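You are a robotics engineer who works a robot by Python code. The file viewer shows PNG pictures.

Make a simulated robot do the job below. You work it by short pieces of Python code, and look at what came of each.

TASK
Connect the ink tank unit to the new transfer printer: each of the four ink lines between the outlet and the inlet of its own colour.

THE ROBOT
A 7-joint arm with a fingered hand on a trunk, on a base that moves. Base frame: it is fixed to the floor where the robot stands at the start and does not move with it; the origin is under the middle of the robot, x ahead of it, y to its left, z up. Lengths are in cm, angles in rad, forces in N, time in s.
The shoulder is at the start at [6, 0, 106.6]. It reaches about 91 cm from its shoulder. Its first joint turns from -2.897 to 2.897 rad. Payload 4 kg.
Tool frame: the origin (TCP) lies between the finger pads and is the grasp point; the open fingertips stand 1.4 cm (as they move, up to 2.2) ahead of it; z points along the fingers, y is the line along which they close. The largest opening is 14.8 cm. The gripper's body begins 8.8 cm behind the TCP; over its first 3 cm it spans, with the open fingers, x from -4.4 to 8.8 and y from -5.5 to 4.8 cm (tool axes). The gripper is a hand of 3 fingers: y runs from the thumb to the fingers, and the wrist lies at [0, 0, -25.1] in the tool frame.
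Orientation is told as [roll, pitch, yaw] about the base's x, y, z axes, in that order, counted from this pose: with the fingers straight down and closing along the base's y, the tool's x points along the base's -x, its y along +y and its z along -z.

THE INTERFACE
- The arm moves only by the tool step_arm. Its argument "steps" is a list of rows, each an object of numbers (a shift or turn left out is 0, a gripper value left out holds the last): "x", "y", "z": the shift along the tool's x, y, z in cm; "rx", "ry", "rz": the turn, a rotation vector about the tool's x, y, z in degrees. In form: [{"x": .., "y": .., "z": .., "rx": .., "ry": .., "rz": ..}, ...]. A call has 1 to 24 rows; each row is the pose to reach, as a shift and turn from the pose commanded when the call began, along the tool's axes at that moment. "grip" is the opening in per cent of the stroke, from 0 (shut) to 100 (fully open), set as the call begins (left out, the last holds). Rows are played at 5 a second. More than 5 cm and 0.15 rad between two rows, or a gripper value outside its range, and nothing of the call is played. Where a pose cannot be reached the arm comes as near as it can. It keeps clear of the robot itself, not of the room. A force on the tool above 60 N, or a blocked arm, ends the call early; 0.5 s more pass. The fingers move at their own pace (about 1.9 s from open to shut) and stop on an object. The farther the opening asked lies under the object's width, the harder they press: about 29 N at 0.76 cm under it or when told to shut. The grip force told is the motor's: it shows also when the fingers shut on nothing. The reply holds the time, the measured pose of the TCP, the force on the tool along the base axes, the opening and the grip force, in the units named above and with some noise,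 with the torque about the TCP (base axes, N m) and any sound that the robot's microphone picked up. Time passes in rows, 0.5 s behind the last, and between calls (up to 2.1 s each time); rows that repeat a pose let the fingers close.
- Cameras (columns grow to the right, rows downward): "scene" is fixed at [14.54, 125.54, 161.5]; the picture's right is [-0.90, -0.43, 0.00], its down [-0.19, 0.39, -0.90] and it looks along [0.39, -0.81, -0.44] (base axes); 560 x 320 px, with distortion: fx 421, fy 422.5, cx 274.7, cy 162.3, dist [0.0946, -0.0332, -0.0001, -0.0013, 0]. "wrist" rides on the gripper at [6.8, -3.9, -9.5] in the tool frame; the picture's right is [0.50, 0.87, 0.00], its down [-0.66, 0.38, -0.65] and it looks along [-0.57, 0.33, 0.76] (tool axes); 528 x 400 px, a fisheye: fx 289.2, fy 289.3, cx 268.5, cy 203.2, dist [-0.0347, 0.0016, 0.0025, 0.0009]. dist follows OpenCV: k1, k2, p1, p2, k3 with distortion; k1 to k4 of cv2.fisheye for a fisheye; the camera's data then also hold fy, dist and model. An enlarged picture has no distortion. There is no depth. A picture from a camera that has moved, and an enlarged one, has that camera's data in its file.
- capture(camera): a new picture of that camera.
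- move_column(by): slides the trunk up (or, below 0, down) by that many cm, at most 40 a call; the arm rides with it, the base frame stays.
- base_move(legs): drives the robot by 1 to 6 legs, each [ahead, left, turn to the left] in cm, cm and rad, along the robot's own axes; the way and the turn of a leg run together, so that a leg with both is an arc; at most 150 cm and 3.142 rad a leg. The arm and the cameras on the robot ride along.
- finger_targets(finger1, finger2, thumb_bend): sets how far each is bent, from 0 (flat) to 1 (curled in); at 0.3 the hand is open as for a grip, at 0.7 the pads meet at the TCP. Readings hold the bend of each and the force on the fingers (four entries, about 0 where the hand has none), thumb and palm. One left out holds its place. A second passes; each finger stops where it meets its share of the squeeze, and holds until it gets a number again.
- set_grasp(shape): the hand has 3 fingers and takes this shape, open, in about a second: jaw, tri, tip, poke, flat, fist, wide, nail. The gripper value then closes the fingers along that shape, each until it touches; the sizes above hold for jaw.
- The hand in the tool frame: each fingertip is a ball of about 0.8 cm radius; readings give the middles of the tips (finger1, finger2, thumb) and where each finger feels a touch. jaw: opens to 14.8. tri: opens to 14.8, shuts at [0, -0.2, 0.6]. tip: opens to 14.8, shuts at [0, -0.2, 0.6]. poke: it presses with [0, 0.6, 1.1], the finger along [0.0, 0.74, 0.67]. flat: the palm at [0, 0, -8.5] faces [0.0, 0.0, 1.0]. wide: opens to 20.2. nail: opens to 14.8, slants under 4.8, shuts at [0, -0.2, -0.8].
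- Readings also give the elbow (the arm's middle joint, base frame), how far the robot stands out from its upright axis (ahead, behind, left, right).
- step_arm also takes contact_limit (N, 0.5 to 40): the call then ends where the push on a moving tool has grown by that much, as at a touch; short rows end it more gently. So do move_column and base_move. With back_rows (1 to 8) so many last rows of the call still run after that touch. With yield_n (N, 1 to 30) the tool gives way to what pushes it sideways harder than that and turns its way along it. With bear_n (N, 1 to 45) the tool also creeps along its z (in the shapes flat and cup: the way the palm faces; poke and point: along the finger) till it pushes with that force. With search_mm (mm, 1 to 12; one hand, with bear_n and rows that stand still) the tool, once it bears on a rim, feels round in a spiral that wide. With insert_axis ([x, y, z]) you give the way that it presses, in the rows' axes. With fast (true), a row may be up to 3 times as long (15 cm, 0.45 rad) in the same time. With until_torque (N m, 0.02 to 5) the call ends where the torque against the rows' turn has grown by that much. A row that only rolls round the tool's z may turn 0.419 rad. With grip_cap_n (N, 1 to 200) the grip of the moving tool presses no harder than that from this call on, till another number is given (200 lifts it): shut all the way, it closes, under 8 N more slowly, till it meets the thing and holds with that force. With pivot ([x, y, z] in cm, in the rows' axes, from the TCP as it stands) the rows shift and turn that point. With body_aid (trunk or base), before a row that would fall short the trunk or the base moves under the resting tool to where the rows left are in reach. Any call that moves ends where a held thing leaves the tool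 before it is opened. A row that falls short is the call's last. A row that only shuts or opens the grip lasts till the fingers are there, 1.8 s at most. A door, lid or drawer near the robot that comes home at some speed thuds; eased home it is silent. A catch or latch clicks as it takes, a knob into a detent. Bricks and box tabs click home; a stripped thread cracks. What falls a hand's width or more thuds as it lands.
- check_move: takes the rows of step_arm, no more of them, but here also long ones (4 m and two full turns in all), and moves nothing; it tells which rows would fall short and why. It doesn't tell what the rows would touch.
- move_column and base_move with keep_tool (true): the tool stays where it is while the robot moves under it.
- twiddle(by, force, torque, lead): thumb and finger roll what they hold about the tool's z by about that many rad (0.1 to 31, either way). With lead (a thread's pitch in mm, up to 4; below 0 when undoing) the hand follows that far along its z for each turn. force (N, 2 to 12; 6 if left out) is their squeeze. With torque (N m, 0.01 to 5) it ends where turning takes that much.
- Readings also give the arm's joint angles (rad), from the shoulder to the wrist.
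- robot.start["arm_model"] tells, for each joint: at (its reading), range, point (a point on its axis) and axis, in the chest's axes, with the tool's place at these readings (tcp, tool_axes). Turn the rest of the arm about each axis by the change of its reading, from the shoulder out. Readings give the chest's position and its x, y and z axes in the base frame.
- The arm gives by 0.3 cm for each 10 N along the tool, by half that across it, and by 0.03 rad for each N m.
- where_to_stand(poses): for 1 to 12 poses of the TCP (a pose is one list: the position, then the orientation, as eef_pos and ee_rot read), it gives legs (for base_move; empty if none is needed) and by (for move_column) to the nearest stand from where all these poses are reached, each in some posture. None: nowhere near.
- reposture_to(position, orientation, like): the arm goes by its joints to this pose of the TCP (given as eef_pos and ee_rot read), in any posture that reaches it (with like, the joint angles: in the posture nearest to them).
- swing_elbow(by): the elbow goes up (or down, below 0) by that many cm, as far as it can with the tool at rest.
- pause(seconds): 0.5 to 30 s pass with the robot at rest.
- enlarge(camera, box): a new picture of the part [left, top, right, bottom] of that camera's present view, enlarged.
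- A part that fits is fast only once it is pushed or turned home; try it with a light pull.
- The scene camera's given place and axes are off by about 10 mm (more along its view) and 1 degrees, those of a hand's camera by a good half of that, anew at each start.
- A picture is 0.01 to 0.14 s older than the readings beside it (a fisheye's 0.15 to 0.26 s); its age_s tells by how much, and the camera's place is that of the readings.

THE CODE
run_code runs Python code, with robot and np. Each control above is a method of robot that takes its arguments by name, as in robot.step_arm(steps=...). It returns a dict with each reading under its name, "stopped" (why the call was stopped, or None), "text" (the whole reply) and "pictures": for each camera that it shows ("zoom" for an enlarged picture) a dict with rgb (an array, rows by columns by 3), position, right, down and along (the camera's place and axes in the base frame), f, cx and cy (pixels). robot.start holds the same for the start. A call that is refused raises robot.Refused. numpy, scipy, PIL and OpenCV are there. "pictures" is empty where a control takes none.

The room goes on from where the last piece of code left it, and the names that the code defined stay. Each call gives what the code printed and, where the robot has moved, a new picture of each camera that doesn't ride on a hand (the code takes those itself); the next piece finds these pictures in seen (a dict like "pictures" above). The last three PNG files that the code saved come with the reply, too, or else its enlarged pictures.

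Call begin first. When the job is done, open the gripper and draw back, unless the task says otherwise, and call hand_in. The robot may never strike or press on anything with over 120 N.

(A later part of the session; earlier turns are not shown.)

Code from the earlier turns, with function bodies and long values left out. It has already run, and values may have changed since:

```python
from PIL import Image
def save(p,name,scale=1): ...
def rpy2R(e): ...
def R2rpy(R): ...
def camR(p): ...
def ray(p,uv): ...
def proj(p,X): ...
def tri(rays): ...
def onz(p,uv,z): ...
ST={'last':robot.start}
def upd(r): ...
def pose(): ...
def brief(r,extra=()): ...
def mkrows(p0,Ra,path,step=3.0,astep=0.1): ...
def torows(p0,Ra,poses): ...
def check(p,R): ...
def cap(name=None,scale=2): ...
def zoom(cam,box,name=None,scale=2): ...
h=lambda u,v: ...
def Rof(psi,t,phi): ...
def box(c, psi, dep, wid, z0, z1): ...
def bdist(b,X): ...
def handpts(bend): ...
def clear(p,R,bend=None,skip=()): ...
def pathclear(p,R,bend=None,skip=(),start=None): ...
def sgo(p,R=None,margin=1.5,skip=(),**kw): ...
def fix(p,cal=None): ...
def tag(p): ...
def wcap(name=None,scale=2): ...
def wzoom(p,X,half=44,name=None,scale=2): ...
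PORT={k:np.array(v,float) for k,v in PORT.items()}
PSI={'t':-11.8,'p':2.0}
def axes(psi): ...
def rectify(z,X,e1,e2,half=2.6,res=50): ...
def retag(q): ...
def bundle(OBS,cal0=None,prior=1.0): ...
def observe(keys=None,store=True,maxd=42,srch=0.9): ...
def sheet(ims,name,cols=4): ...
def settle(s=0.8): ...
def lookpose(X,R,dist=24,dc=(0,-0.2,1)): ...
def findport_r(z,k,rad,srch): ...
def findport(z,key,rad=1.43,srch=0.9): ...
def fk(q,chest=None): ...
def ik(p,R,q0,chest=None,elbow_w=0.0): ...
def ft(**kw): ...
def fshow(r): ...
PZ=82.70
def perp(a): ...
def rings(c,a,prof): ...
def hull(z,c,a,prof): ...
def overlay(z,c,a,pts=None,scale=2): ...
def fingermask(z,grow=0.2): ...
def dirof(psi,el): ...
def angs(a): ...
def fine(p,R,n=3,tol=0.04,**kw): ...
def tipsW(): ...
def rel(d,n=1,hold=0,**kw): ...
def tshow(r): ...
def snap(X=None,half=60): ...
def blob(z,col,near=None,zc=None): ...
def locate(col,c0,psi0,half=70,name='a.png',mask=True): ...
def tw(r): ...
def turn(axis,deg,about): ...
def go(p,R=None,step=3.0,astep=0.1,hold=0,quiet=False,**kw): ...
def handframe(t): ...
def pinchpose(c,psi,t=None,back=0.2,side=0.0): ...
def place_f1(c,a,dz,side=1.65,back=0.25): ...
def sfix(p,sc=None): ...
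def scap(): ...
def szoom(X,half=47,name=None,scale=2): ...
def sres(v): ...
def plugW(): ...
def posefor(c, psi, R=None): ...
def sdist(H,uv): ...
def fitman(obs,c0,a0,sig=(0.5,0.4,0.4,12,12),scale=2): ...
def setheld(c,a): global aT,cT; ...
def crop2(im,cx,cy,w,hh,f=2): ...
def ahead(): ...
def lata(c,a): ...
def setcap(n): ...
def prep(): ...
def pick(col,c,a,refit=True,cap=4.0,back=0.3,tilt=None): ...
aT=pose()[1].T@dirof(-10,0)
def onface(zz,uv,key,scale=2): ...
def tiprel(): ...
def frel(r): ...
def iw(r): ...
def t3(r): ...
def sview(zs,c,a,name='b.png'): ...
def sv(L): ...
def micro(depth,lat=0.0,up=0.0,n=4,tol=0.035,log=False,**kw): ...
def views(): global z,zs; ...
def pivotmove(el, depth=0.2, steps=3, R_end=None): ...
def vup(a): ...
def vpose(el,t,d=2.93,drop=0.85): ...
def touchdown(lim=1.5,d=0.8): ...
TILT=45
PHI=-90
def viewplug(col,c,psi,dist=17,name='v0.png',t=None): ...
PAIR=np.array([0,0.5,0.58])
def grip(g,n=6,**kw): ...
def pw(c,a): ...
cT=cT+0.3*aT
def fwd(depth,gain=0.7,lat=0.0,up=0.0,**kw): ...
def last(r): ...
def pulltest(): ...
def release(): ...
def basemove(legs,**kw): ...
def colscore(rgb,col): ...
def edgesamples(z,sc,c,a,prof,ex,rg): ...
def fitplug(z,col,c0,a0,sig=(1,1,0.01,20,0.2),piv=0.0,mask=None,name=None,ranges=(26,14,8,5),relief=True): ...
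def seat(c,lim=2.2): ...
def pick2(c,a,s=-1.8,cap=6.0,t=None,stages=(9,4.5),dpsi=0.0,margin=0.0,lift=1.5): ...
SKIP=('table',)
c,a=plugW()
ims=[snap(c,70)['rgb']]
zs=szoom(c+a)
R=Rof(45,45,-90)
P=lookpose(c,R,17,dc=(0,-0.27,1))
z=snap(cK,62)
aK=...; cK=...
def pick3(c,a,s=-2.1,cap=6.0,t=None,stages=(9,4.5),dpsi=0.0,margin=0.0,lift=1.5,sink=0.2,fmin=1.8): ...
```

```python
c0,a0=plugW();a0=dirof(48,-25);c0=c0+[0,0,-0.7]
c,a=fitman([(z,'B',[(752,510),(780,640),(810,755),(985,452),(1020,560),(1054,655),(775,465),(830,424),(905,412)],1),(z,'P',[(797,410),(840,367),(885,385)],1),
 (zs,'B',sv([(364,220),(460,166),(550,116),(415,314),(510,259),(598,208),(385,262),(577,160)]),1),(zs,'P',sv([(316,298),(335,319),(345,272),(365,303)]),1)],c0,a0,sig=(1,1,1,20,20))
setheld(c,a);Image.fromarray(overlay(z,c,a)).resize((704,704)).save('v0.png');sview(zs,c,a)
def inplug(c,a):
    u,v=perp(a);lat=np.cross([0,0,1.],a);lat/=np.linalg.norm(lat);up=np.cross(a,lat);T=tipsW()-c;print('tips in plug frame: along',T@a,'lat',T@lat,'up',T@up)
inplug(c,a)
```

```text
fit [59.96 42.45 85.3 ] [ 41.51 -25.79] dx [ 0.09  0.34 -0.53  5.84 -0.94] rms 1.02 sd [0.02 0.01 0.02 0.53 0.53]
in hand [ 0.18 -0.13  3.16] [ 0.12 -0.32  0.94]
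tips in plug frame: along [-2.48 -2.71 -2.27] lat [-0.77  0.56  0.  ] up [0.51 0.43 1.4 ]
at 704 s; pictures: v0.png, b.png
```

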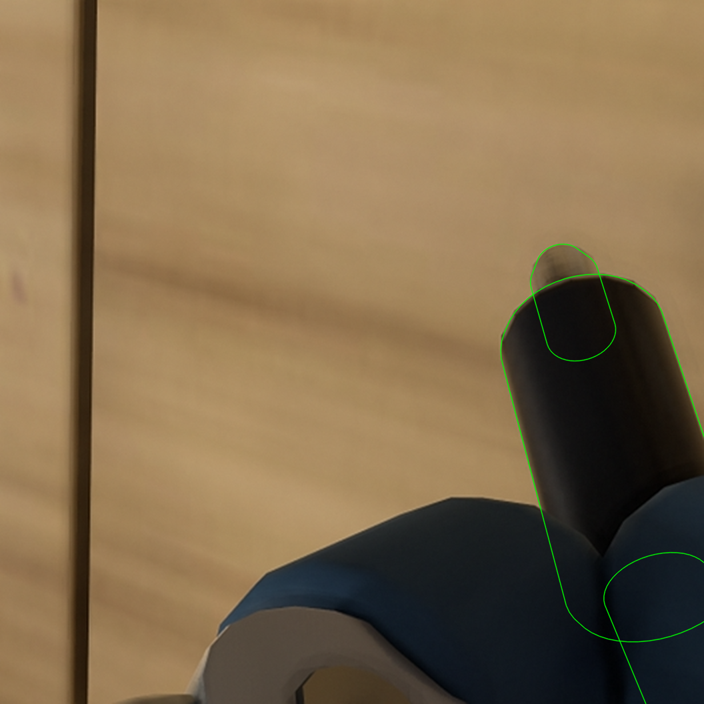

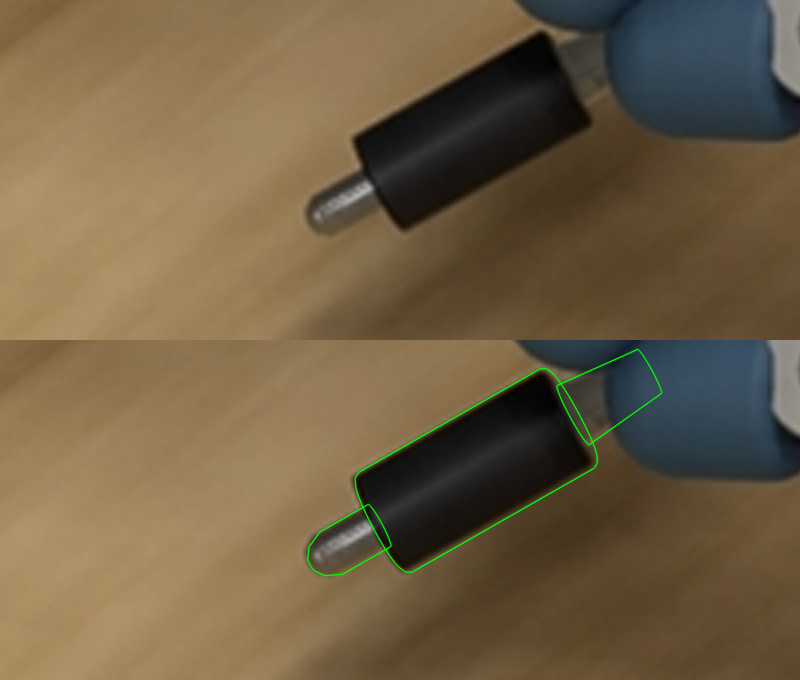

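```python
dz=tipsW()[:2,2].mean()-(PZ+0.5);ah=dirof(48,0)
r=rel(np.array([0,0,-dz])-ah*0.3,n=14,hold=1,contact_limit=3.0);print(r['stopped'])
r=touchdown(1.5,0.4);print(tipsW())
grip(7,6,grip_cap_n=200);grip(16);rel([0,0,2.0],n=4,hold=1)
def look(c,psi,dist=17,half=62,t=45):
    global z
    R=Rof(psi,t,-90);P=lookpose(c,R,dist,dc=(0,-0.27,1));r=sgo(P,R,quiet=True,margin=0.5);settle(0.6);z=snap(c,half);save(z,'v1.png',2)
look(np.array([59.9,42.5,PZ]),47)
cK,aK=locate('K',np.array([59.9,42.5,PZ]),45,half=62,name='v0.png',mask=False)
```

```text
None
  touchdown: stopped in row 4: the force on the tool  [-0.1, 0.2, 1.3]
[[58.64 40.35 83.35]
 [57.72 41.14 83.29]
 [58.67 41.24 84.09]]
fit [59.84 42.53 82.7 ] [48.54  0.01] dx [-0.08 -0.09  0.   -1.78  0.01] n [32, 11] med 1.1
at 716 s; pictures: scene, v1.png, v0.png
```

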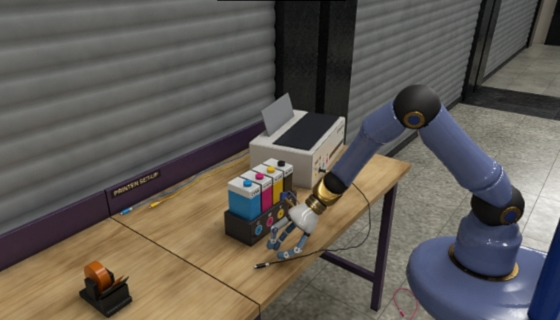

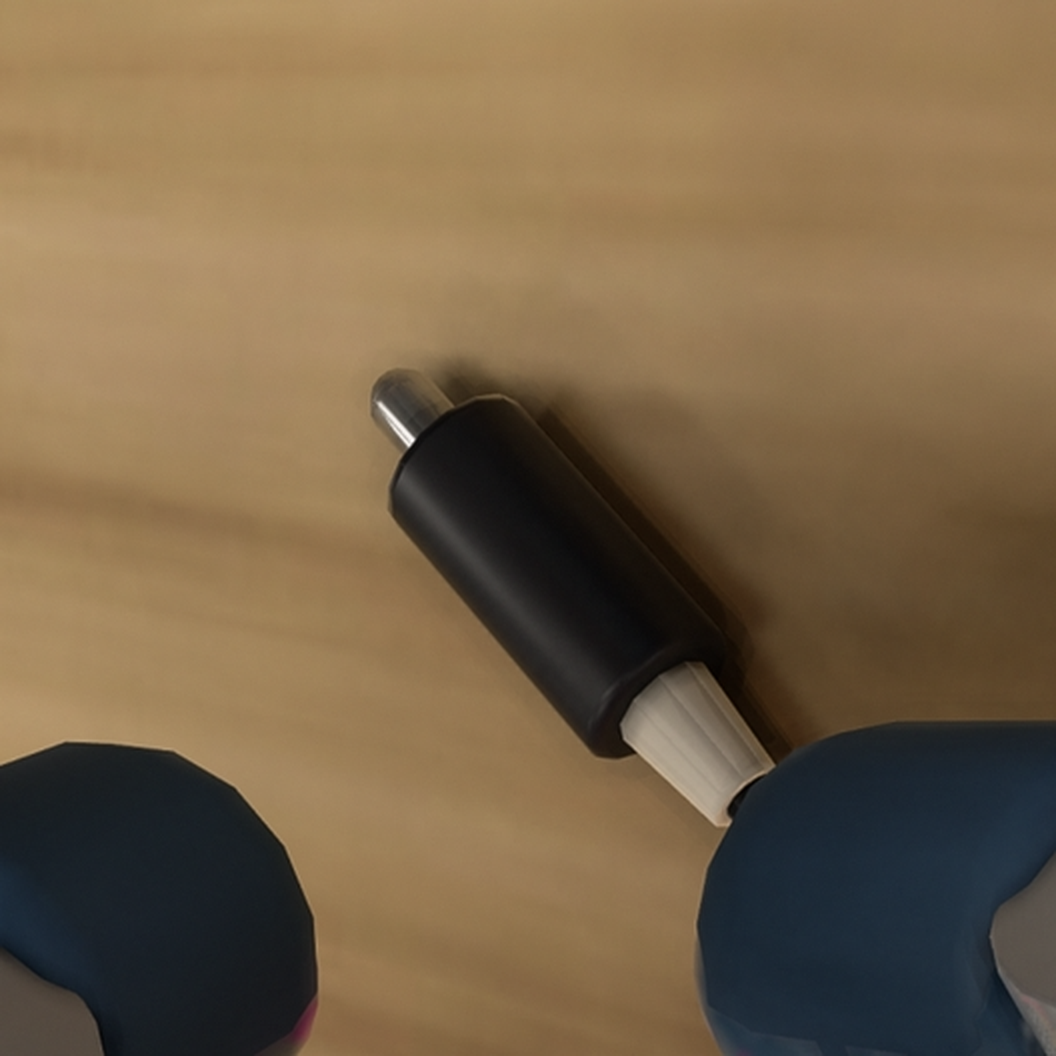

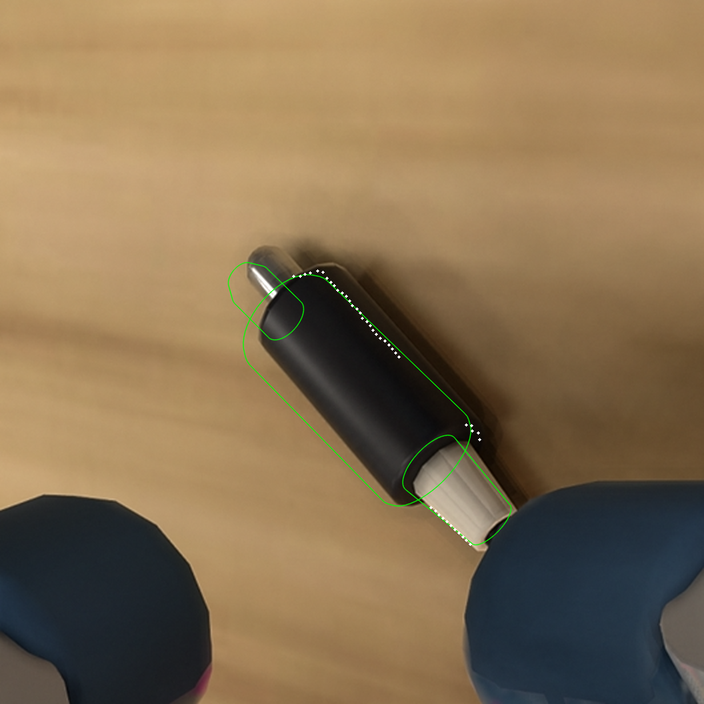

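```python
cK,aK=fitman([(z,'B',[(389,495),(398,525),(490,635),(592,752),(490,395),(520,403),(620,520),(715,630),(405,455),(445,412)],1),(z,'P',[(370,400),(398,369),(425,375),(392,435)],1),(z,'R',[(738,712),(772,762),(665,778),(715,822)],1)],cK,aK,sig=(0.5,0.5,0.01,12,0.2))
def seat2(c,fmin=1.8):
    for i in range(4):
        up=tipsW()[:2,2].mean()-c[2]
        r=rel([0,0,-(max(up-0.1,0)+0.2)],n=int(np.clip((up+0.15)/0.05,4,24)),contact_limit=2.5);r=settle(0.5)
        up=tipsW()[:2,2].mean()-c[2]
        if r['mean force'][2]>fmin or up<0.05:break
def down3(c,a,s=-2.05,t=None,stages=(9,4.5),dpsi=0.0,margin=0.0,fmin=1.8):
    global ims
    psi=angs(a)[0]+dpsi;R=Rof(psi,t or TILT,PHI);P=c+s*a+[0,0,0.2]-R@PAIR
    setcap(200);grip(16)
    sgo(P+[0,0,3],R,margin=margin,quiet=True,skip=SKIP);go(P+[0,0,1.2],R,step=0.5,quiet=True,hold=2,contact_limit=6.0);fine(P+[0,0,0.8],R,tol=0.08,contact_limit=6.0);pw(c,a)
    ims=[snap(c,70)['rgb']]
    for g in stages:
        seat2(c,fmin);pw(c,a);grip(g)
    seat2(c,fmin);pw(c,a);ims.append(snap(c,70)['rgb'])
def squeeze(c,a,cap=6.0,sink=0.15):
    P0,R0=pose();rows=torows(P0,R0,[(P0-[0,0,sink*min(1,(i+1)/4)],R0) for i in range(10)])
    upd(robot.step_arm(steps=rows,grip=0,grip_cap_n=cap));r=settle(0.7);pw(c,a);print('   bend',r['bend']);ims.append(snap(c,70)['rgb'])
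def show4(): Image.fromarray(np.vstack([np.hstack(ims[-4:-2]),np.hstack(ims[-2:])])).resize((792,792),Image.LANCZOS).save('a.png')
down3(cK,aK,t=48);squeeze(cK,aK)
r=ft(thumb_bend=0.63);r=settle(0.7);pw(cK,aK);print(r['bend'],r['fingertips']);ims.append(snap(cK,70)['rgb']);show4()
```

```text
fit [59.88 42.31 82.7 ] [44.13 -0.01] dx [-0.14  0.17 -0.    4.41 -0.02] rms 1.05 sd [0.01 0.01 0.01 0.23 0.2 ]
   open 2.49 lat [-1.83  1.81  0.03] along [-2.36 -2.34 -0.28] up [0.81 0.86 3.09] ff [0.1, 0.0, 0.0] F [-0.48, -0.24, 0.02]
   open 2.34 lat [-1.54  1.83  0.14] along [-2.52 -2.41 -0.39] up [0.3  0.21 2.49] ff [0.8, 1.4, 0.1] F [-0.3, -0.62, 1.98]
   open 1.36 lat [-1.13  1.39  0.19] along [-2.11 -2.1  -0.66] up [0.16 0.19 1.81] ff [1.4, 1.4, 0.1] F [-0.25, 0.51, 2.54]
   open 0.73 lat [-0.85  1.2   0.2 ] along [-1.98 -2.01 -1.02] up [0.2  0.11 1.34] ff [0.9, 1.7, 0.1] F [-0.21, -0.06, 2.28]
   open 0.01 lat [-0.56  1.02  0.13] along [-1.88 -1.93 -1.47] up [0.27 0.23 0.88] ff [0.0, 1.3, 0.1] F [-0.69, -0.82, 1.6]
   bend [0.7, 0.7, 0.7]
   open 0.17 lat [-0.58  1.    0.17] along [-1.65 -1.71 -0.66] up [0.46 0.47 1.51] ff [1.2, 1.2, 0.0] F [0.06, 0.0, 0.35]
[0.71, 0.7, 0.67] [[0.74, 0.03, 0.59], [-0.84, 0.06, 0.53], [0.0, -1.41, 0.62]]
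at 740 s; pictures: scene, a.png
```

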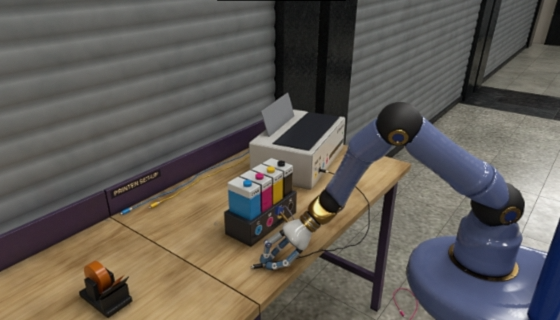

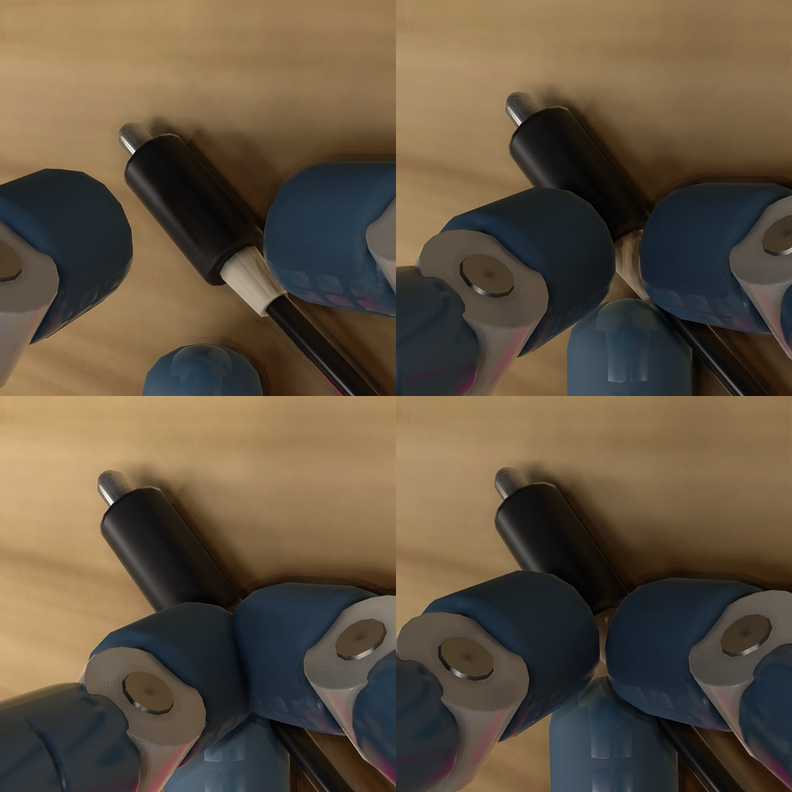

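```python
upd(robot.step_arm(steps=[{}]*6,grip=16,grip_cap_n=200));print(ST['last']['fingertips']);rel([0,0,2.0],n=4,hold=1)
look(cK+0.7*aK,44)
```

```text
[[1.77, 0.96, 0.66], [-1.77, 1.04, 0.53], [0.0, -2.04, 0.62]]
at 745 s; pictures: scene, v1.png
```

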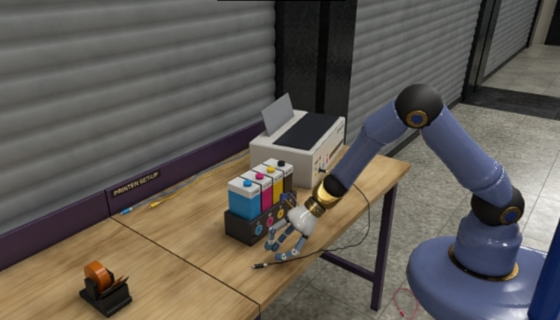

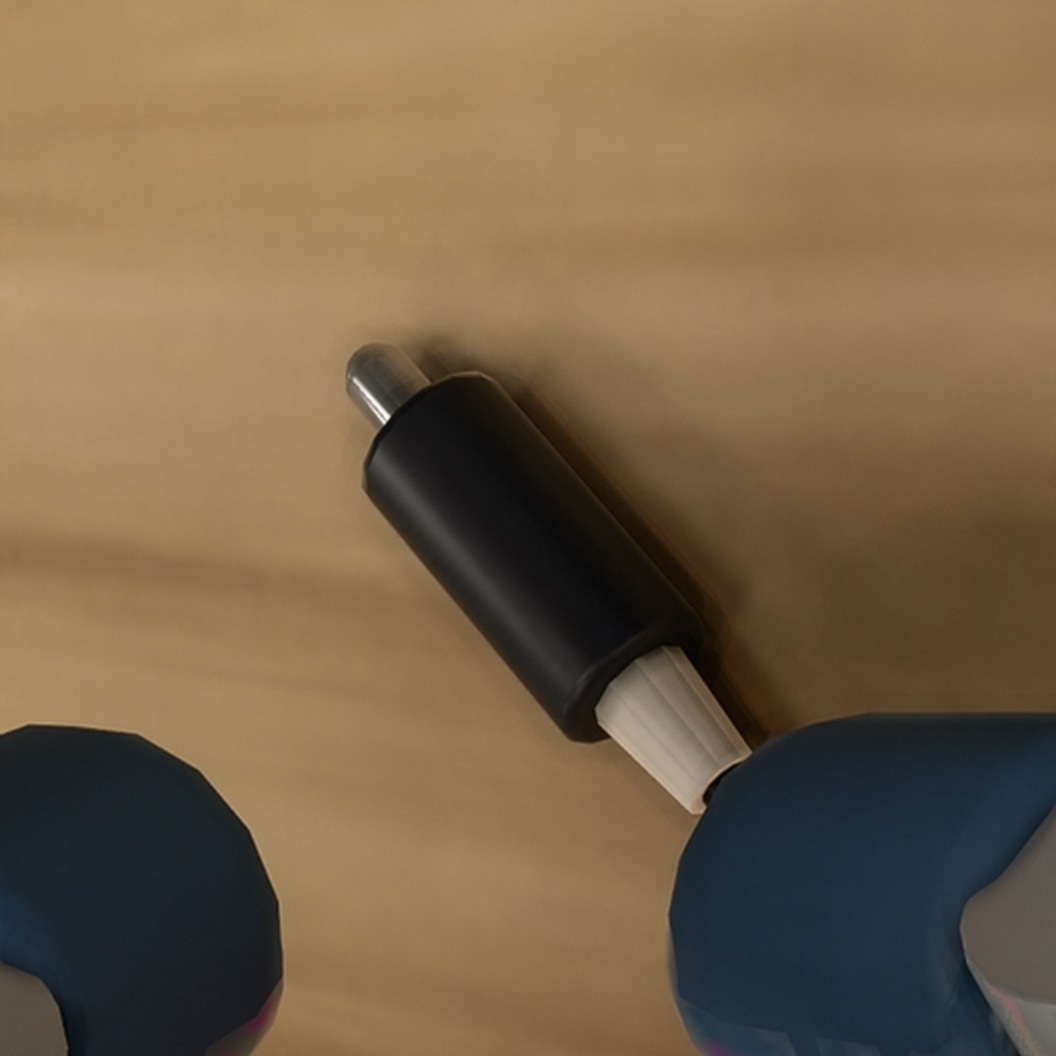

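```python
cK,aK=fitman([(z,'B',[(363,470),(370,500),(465,615),(565,735),(465,371),(495,381),(595,500),(690,615),(380,432),(420,390)],1),(z,'P',[(346,375),(372,343),(400,349),(368,412)],1),(z,'R',[(712,695),(748,748),(640,763),(692,810)],1)],cK+0.7*aK,aK,sig=(0.5,0.5,0.01,12,0.2))
def down3(c,a,s=-2.05,t=None,stages=(9,),dpsi=0.0,margin=0.0,fmin=1.8):
    global ims
    psi=angs(a)[0]+dpsi;R=Rof(psi,t or TILT,PHI);P=c+s*a+[0,0,0.2]-R@PAIR;lat=np.cross([0,0,1.],a)
    setcap(200);grip(16)
    sgo(P+[0,0,3],R,margin=margin,quiet=True,skip=SKIP);go(P+[0,0,1.2],R,step=0.5,quiet=True,hold=2,contact_limit=6.0);fine(P+[0,0,0.8],R,tol=0.08,contact_limit=6.0);pw(c,a)
    ims=[snap(c,70)['rgb']]
    for g in stages:
        seat2(c,fmin);pw(c,a);grip(g)
    seat2(c,fmin);pw(c,a);ims.append(snap(c,70)['rgb'])
def squeeze(c,a,g=3,cap=6.0,sink=0.2):
    P0,R0=pose();rows=torows(P0,R0,[(P0-[0,0,sink*min(1,(i+1)/4)],R0) for i in range(8)])
    upd(robot.step_arm(steps=rows,grip=g,grip_cap_n=cap));r=settle(0.7);pw(c,a);print('   bend',r['bend'],r['gripper_force'],r.get('touch'));ims.append(snap(c,70)['rgb'])
def liftup(c,a,lift=1.5):
    setheld(c,a);z0=pose()[0][2]
    for i in range(3):
        d=z0+lift-pose()[0][2]
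        if d>0.3: r=rel([0,0,d],n=max(2,int(d/0.25)),hold=2)
    t3(settle(0.5));zz=snap(plugW()[0],70);ims.append(overlay(zz,*plugW(),scale=1));show4()
down3(cK,aK,s=-1.95,t=48,stages=(7,));squeeze(cK,aK,3);liftup(cK,aK);views()
```

```text
fit [60.5 42.8 82.7] [40.15 -0.01] dx [ 0.08  0.08 -0.    3.97 -0.  ] rms 1.17 sd [0.01 0.01 0.01 0.23 0.19]
   open 2.39 lat [-1.72  1.6  -0.  ] along [-2.1  -2.08 -0.05] up [0.67 0.74 2.96] ff [0.0, 0.1, 0.0] F [-0.13, -0.04, 0.02]
   open 2.38 lat [-1.78  1.6  -0.08] along [-2.35 -2.26 -0.28] up [0.17 0.14 2.41] ff [1.3, 1.2, 0.0] F [-0.02, 0.15, 2.76]
   open 1.12 lat [-1.    1.23  0.1 ] along [-1.99 -2.08 -0.72] up [0.11 0.13 1.48] ff [1.4, 1.0, 0.1] F [0.07, -0.35, 2.43]
   open 0.86 lat [-0.76  0.95  0.05] along [-1.8  -1.96 -1.16] up [0.2  0.04 1.09] ff [3.4, 3.2, 1.9] F [-0.14, -0.28, 0.33]
   bend [0.7, 0.7, 0.68] 5.7 [[0.33, 0.33, 0.62], [-0.4, 0.38, 0.63], [0.06, -0.31, 0.65]]
in hand [ 0.08 -0.77  1.96] [ 0.   -0.67  0.74]
open 0.86 [[0.83, 0.29, 0.48], [-0.88, 0.51, 0.48], [0.02, -0.8, 0.36]] ff [3.6, 3.3, 0.0] gf 5.7 [[0.23, 0.32, 0.68], [-0.36, 0.42, 0.66], None] [-0.09, 0.15, -0.32] None
at 767 s; pictures: scene, a.png, v0.png, b.png
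```

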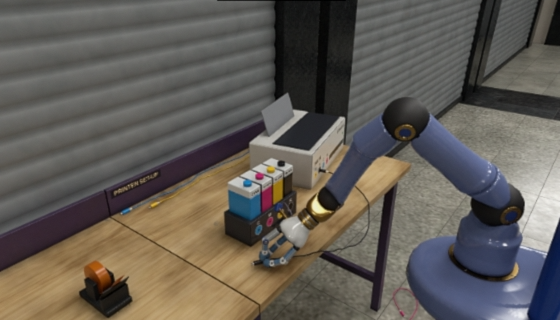

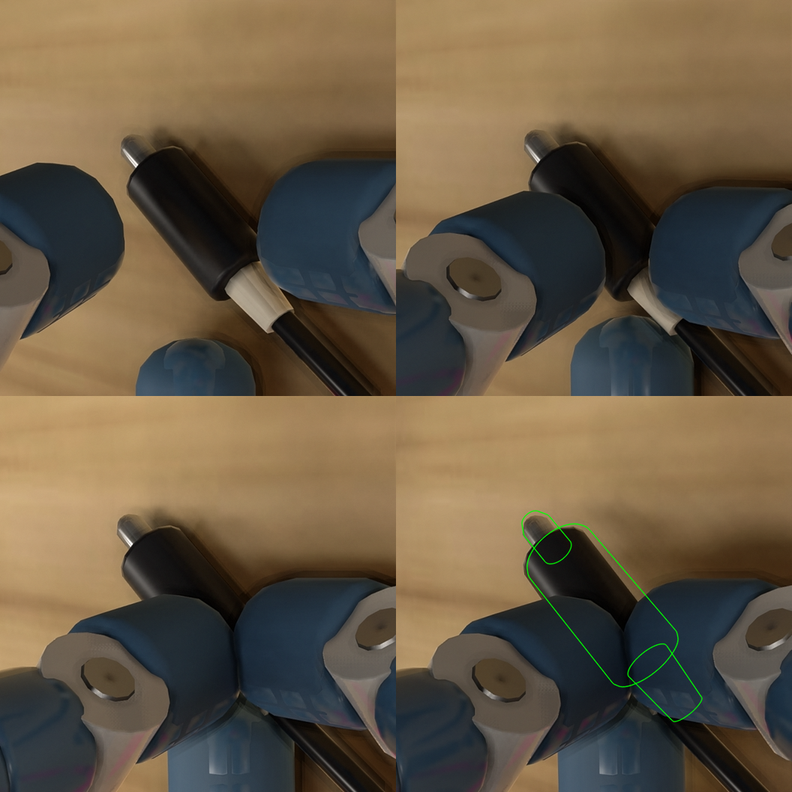

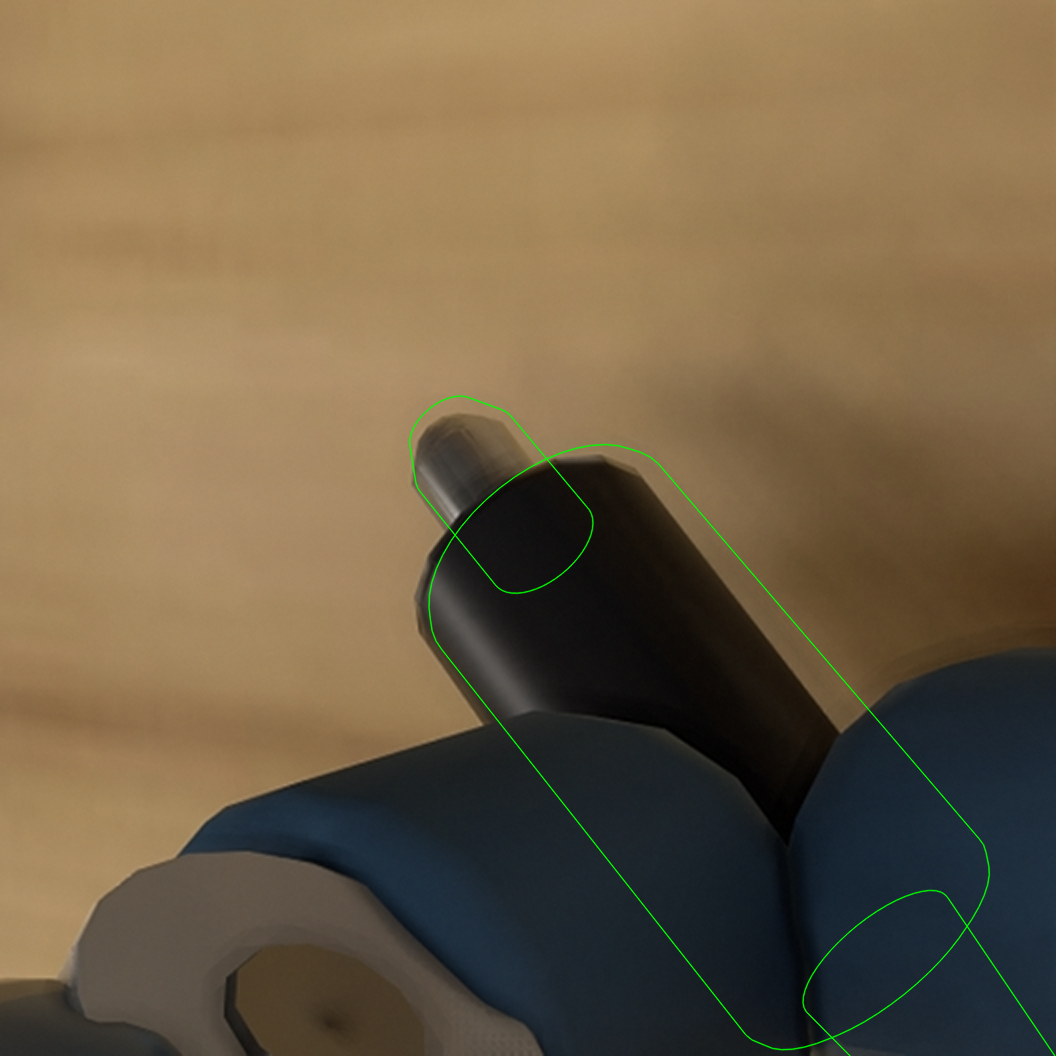

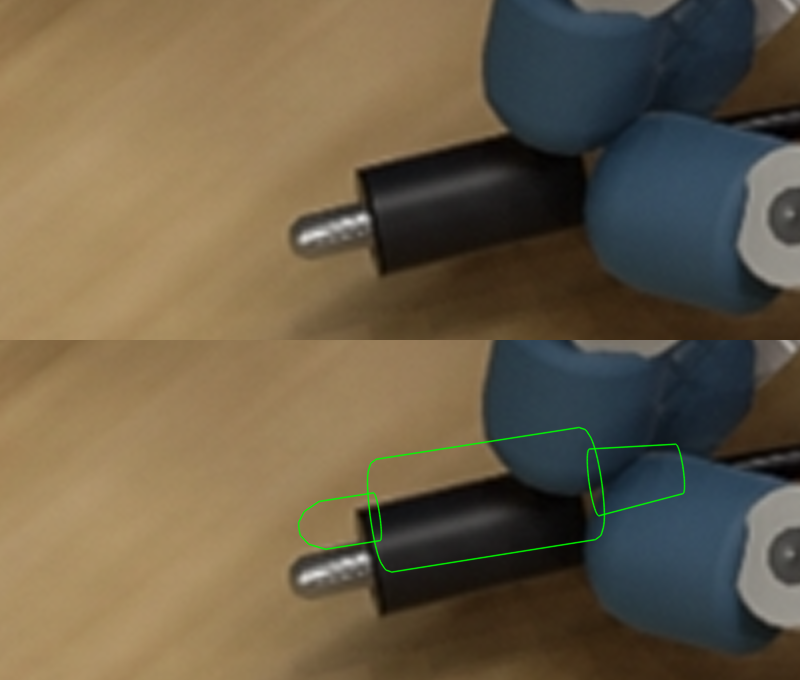

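```python
c,a=fitman([(z,'B',[(415,600),(422,638),(482,720),(600,456),(638,472),(740,605),(832,725),(430,555),(470,507),(550,459)],1),(z,'P',[(413,470),(455,413),(500,422),(435,512)],1),
 (zs,'B',sv([(358,171),(430,153),(500,135),(382,275),(480,251),(578,228),(367,205),(376,250)]),1),(zs,'P',sv([(289,238),(310,259),(330,211),(350,250)]),1)],*plugW(),sig=(1,0.6,0.6,15,15))
setheld(c,a);inplug(c,a)
KEY='tK';H=PORT[KEY].copy();n_,l_,u_=axes(PSI['t'])
for c_,ps in [([58.5,36,86],25),([57.5,28,86.6],8),(H-n_*(2.23+2.5),PSI['t'])]:
    P_,R_=posefor(c_,ps);print(clear(P_,R_),check(P_,R_)[:200])
```

```text
fit [60.58 42.99 83.94] [40.2  -5.07] dx [ 0.33 -0.33 -0.25 -0.05 -5.  ] rms 1.6 sd [0.02 0.01 0.02 0.47 0.73]
in hand [-0.26 -0.8   2.37] [ 0.  -0.6  0.8]
tips in plug frame: along [-2.16 -2.3  -1.6 ] lat [-1.09  0.62 -0.28] up [0.27 0.1  1.21]
(3.29, 'table', 5) every row is in reach
fingertips at the last pose, as now bent (base frame): [[56.9, 34.3, 86.3], [56.1, 35.8, 86.3], [57.1, 35.3, 87.3]]
(3.89, 'table', 5) every row is in reach
fingertips at the last pose, as now bent (base frame): [[55.4, 26.8, 87.0], [55.1, 28.5, 86.9], [55.9, 27.7, 87.9]]
(3.91, 'table', 5) every row is in reach
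fingertips at the last pose, as now bent (base frame): [[55.6, 16.9, 87.0], [55.9, 18.5, 86.9], [56.3, 17.5, 88.0]]
at 767 s; pictures: scene
```

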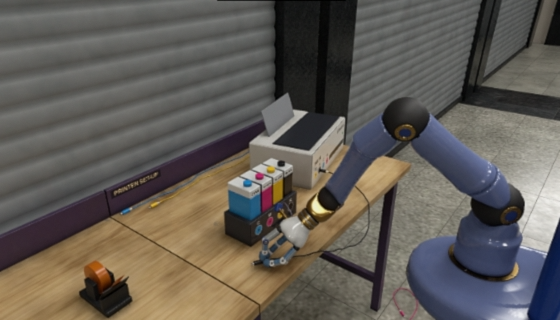

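```python
for c_,ps in [([58.5,36,85],25),([57.5,28,86],8),(H-n_*(2.23+2.0),PSI['t'])]:
    P_,R_=posefor(c_,ps);r=sgo(P_,R_,step=0.7,astep=0.04,margin=0.3,quiet=True);t3(r)
settle(0.5);views();print(ST['last']['joint angles'])
```

```text
open 0.86 [[0.83, 0.29, 0.48], [-0.88, 0.51, 0.48], [-0.01, -0.74, 0.31]] ff [3.7, 3.2, 0.0] gf 5.8 [[0.3, 0.27, 0.58], [-0.38, 0.35, 0.61], None] None None
open 0.86 [[0.83, 0.29, 0.48], [-0.88, 0.51, 0.48], [-0.01, -0.74, 0.31]] ff [3.5, 3.2, 0.0] gf 5.5 [[0.27, 0.3, 0.62], [-0.43, 0.39, 0.67], None] None None
open 0.85 [[0.83, 0.29, 0.48], [-0.88, 0.51, 0.48], [-0.01, -0.74, 0.31]] ff [3.6, 3.3, 0.0] gf 6.1 [[0.28, 0.26, 0.6], [-0.37, 0.37, 0.62], None] None None
[-0.864, 0.862, -0.967, 2.395, 2.864, 0.737, 0.916]
at 776 s; pictures: scene, v0.png, b.png
```

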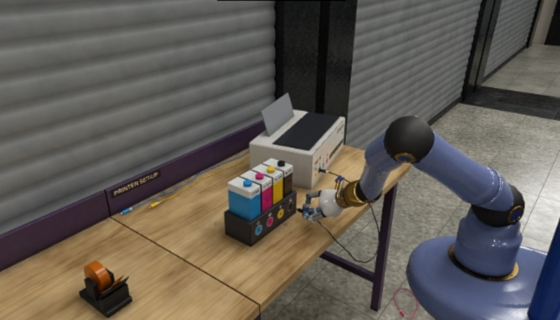

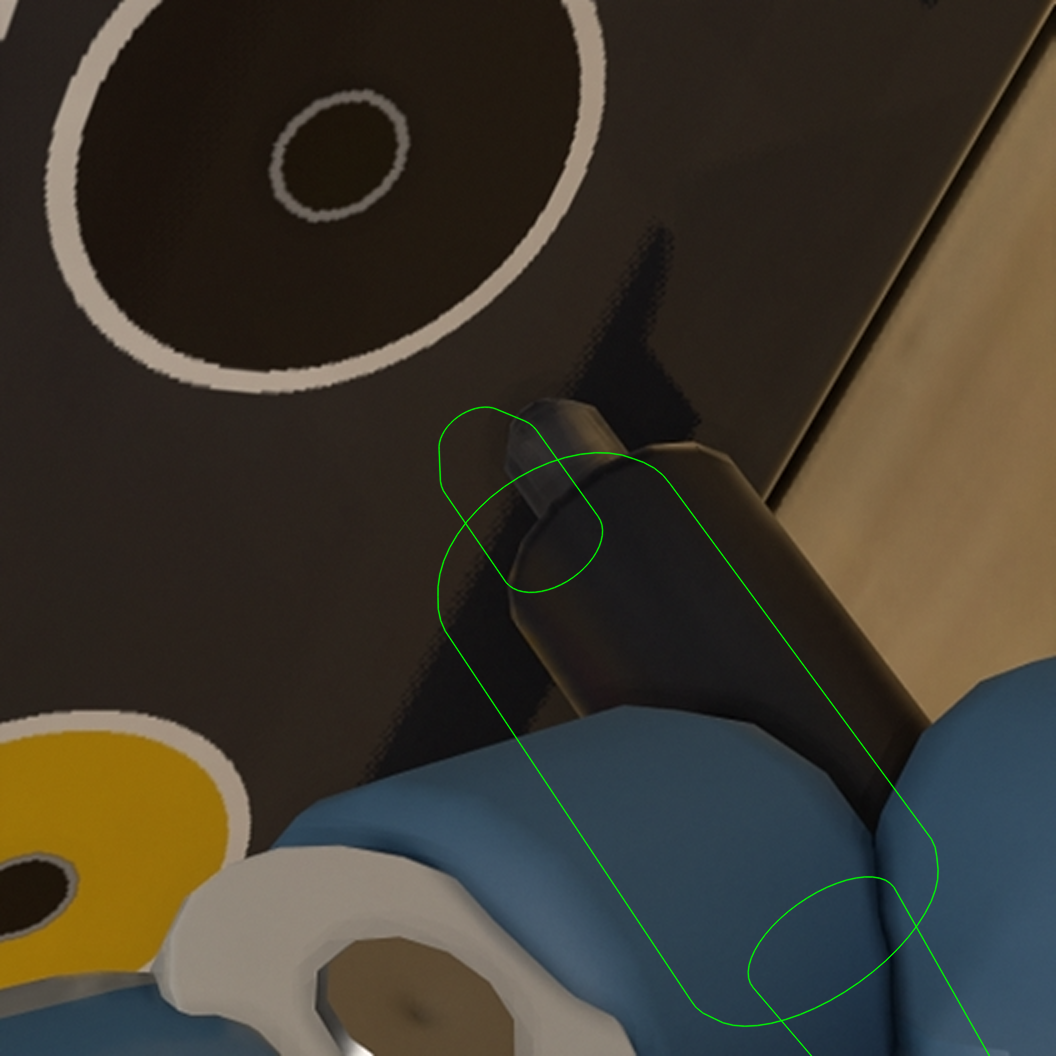

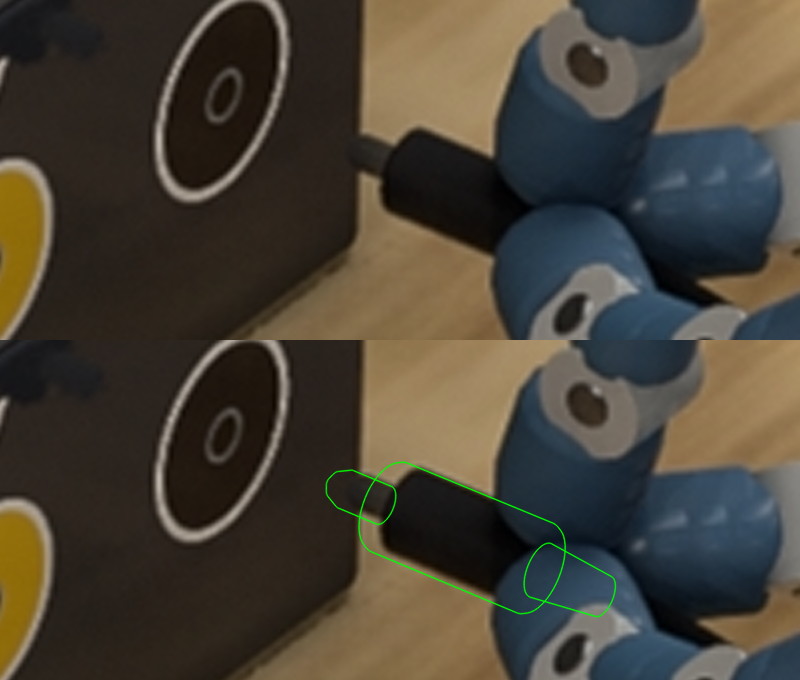

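```python
print(proj(z,tipsW())*2, cT,aT)
c,a=fitman([(z,'B',[(509,585),(516,622),(578,712),(690,443),(725,457),(830,590),(928,718),(522,540),(565,495),(640,447)],1),(z,'P',[(507,455),(545,400),(592,408),(530,500)],1),
 (zs,'B',sv([(420,129),(460,144),(492,158),(392,214),(440,233),(488,251),(382,180),(398,143)]),1),(zs,'P',sv([(348,152),(365,134),(368,173),(385,141)]),1)],*plugW(),sig=(1,0.6,0.6,15,15))
setheld(c,a);inplug(c,a);Image.fromarray(overlay(z,c,a)).resize((704,704)).save('v0.png');sview(zs,c,a)
print(onface(z,(340,155),KEY),PORT[KEY],proj(zs,[PORT[KEY]])*2,sv([(224,96)]))
```

```text
[[1003.41  908.07]
 [ 855.38 1193.51]
 [ 684.04  977.67]] [-0.26 -0.8   2.37] [ 0.  -0.6  0.8]
fit [58.37 17.2  86.54] [-12.12   0.31] dx [-0.24  0.27 -0.17  0.18  0.39] rms 0.91 sd [0.02 0.02 0.02 0.55 0.78]
in hand [ 0.01 -0.53  2.28] [ 0.01 -0.61  0.79]
tips in plug frame: along [-1.92 -2.06 -1.43] lat [-0.83  0.88  0.02] up [0.46 0.27 1.37]
[62.65 16.31 86.57] [62.66 16.32 86.62] [[472.74 279.26]] [[483.75 285.25]]
at 776 s; pictures: v0.png, b.png
```

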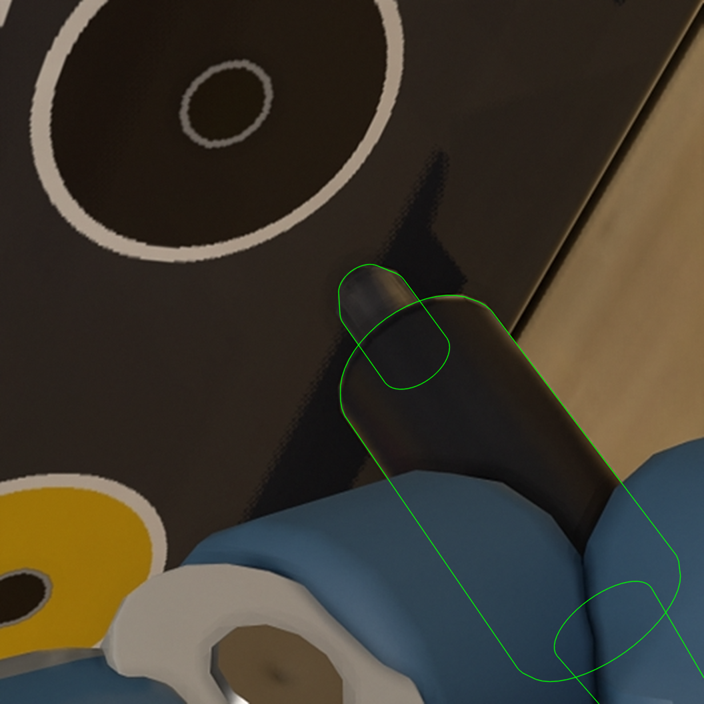

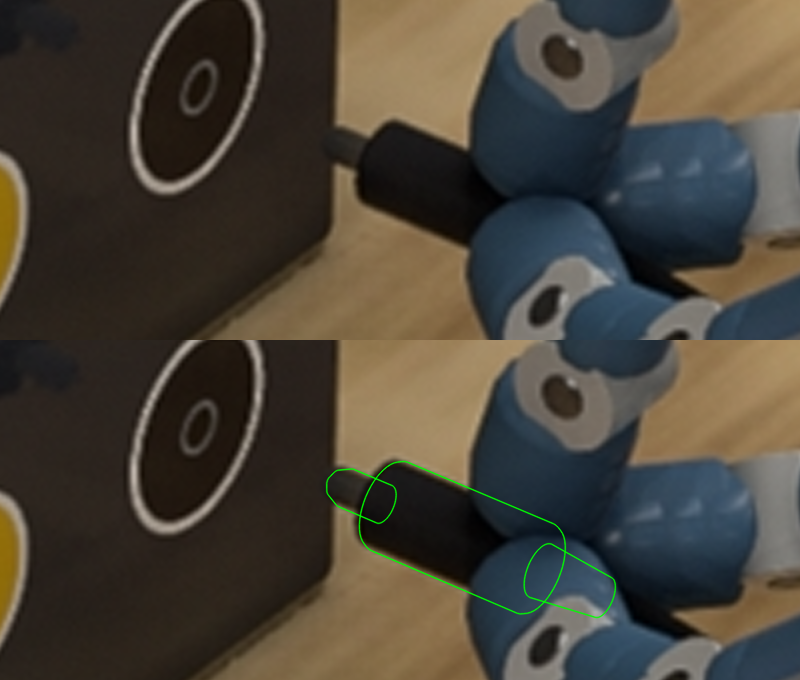

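```python
H=np.array([62.65,16.31,86.58])
P_,R_=posefor(H-n_*(2.23+1.0),PSI['t']);r=go(P_,R_,step=0.4,astep=0.03,hold=3,quiet=True);iw(r);print(r['joint angles'])
for d in (-0.65,-0.35,-0.1):
    r=fwd(d)
    if frel(r)[0]<-2:break
views()
```

```text
tip [-0.93 -0.02 -0.12] F [ 0.12 -0.04  0.13] ff [3.6, 3.3, 0.0] [[0.83, 0.29, 0.48], [-0.01, -0.74, 0.31]] None []
[-0.864, 0.901, -0.997, 2.356, 2.806, 0.742, 0.986]
tip [-0.62 -0.05 -0.06] F [ 0.05  0.13 -0.36] ff [3.6, 3.3, 0.0] [[0.83, 0.29, 0.48], [-0.01, -0.74, 0.31]] None []
tip [-0.56 -0.04 -0.01] F [ 0.02  0.53 -0.71] ff [3.6, 3.2, 0.1] [[0.83, 0.29, 0.48], [-0.01, -0.74, 0.31]] None []
tip [-0.03  0.03  0.05] F [-0.18  0.03 -0.12] ff [3.7, 3.6, 0.1] [[0.72, 0.26, 0.49], [-0.01, -0.74, 0.31]] stopped in row 6: the held thing left the tool; the commande []
at 781 s; pictures: scene, v0.png, b.png
```

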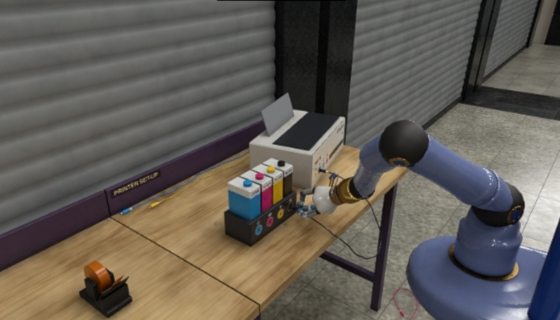

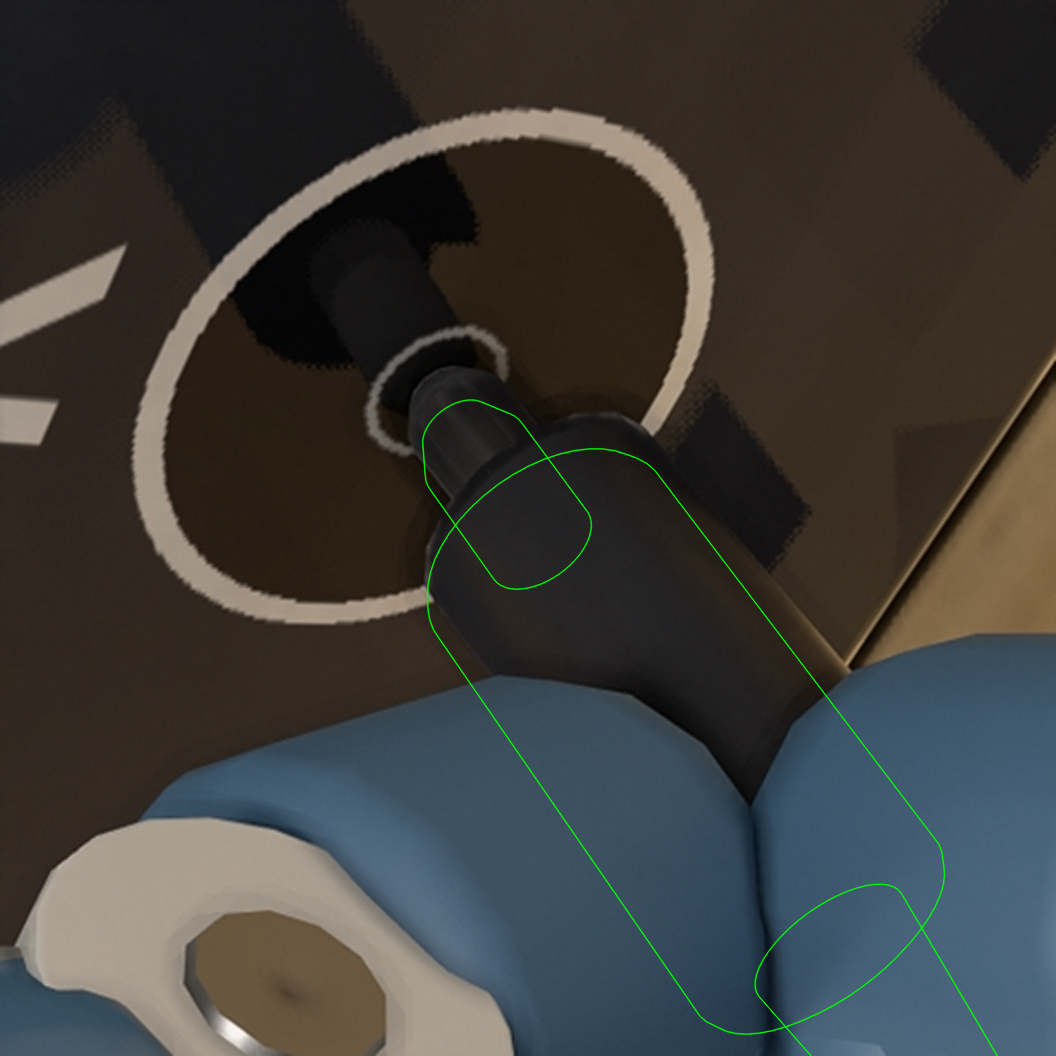

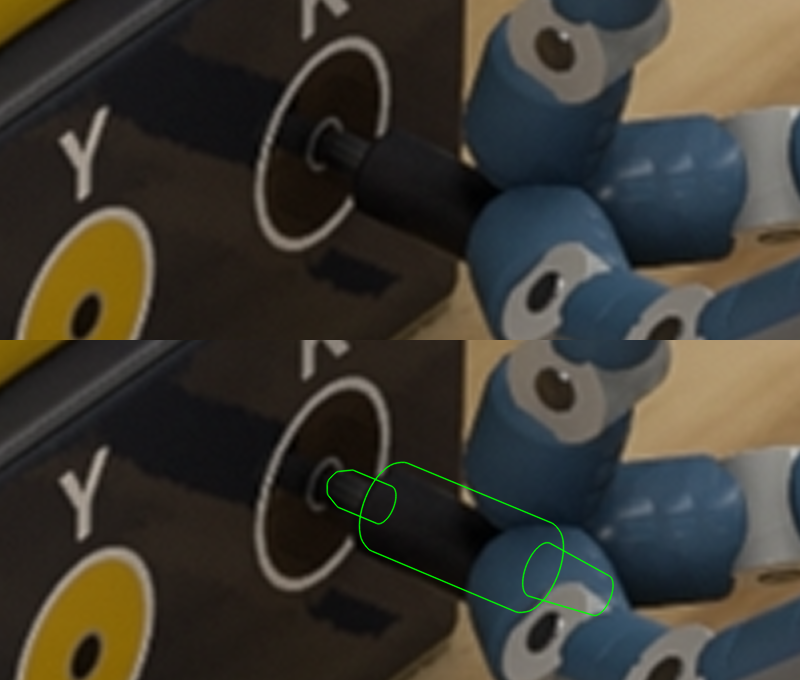

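```python
r=robot.capture(camera='wrist');print([k for k in r.keys()]);print(r.get('eef_pos'),pose()[0]);r=settle(0.5);print(pose()[0]);iw(r)
for d in (0.2,0.4,0.6):
    r=fwd(d,gain=0.4)
    if frel(r)[0]<-4.5 or 'snap' in r['text']:break
settle(0.5);views()
```

```text
['stopped', 'text', 'taken', 'pictures']
None [58.35 17.22 87.58]
[58.35 17.22 87.58]
tip [-0.03  0.03  0.05] F [-0.15 -0.03 -0.16] ff [3.7, 3.5, 0.0] [[0.72, 0.26, 0.49], [-0.01, -0.74, 0.31]] None []
tip [ 0.05  0.08 -0.05] F [-1.65 -0.54 -0.09] ff [4.1, 3.9, 0.0] [[0.72, 0.38, 0.56], [-0.01, -0.74, 0.31]] None []
tip [ 0.51 -0.11 -0.08] F [-0.04  0.09 -0.2 ] ff [0.0, 0.1, 0.0] [[0.8, 0.41, 0.49], [-0.02, -1.04, 0.57]] None []
tip [ 0.7  -0.02 -0.03] F [-0.13 -0.16  0.12] ff [0.0, 0.1, 0.0] [[0.98, 0.57, 0.68], [-0.02, -1.04, 0.57]] None []
at 786 s; pictures: scene, v0.png, b.png
```

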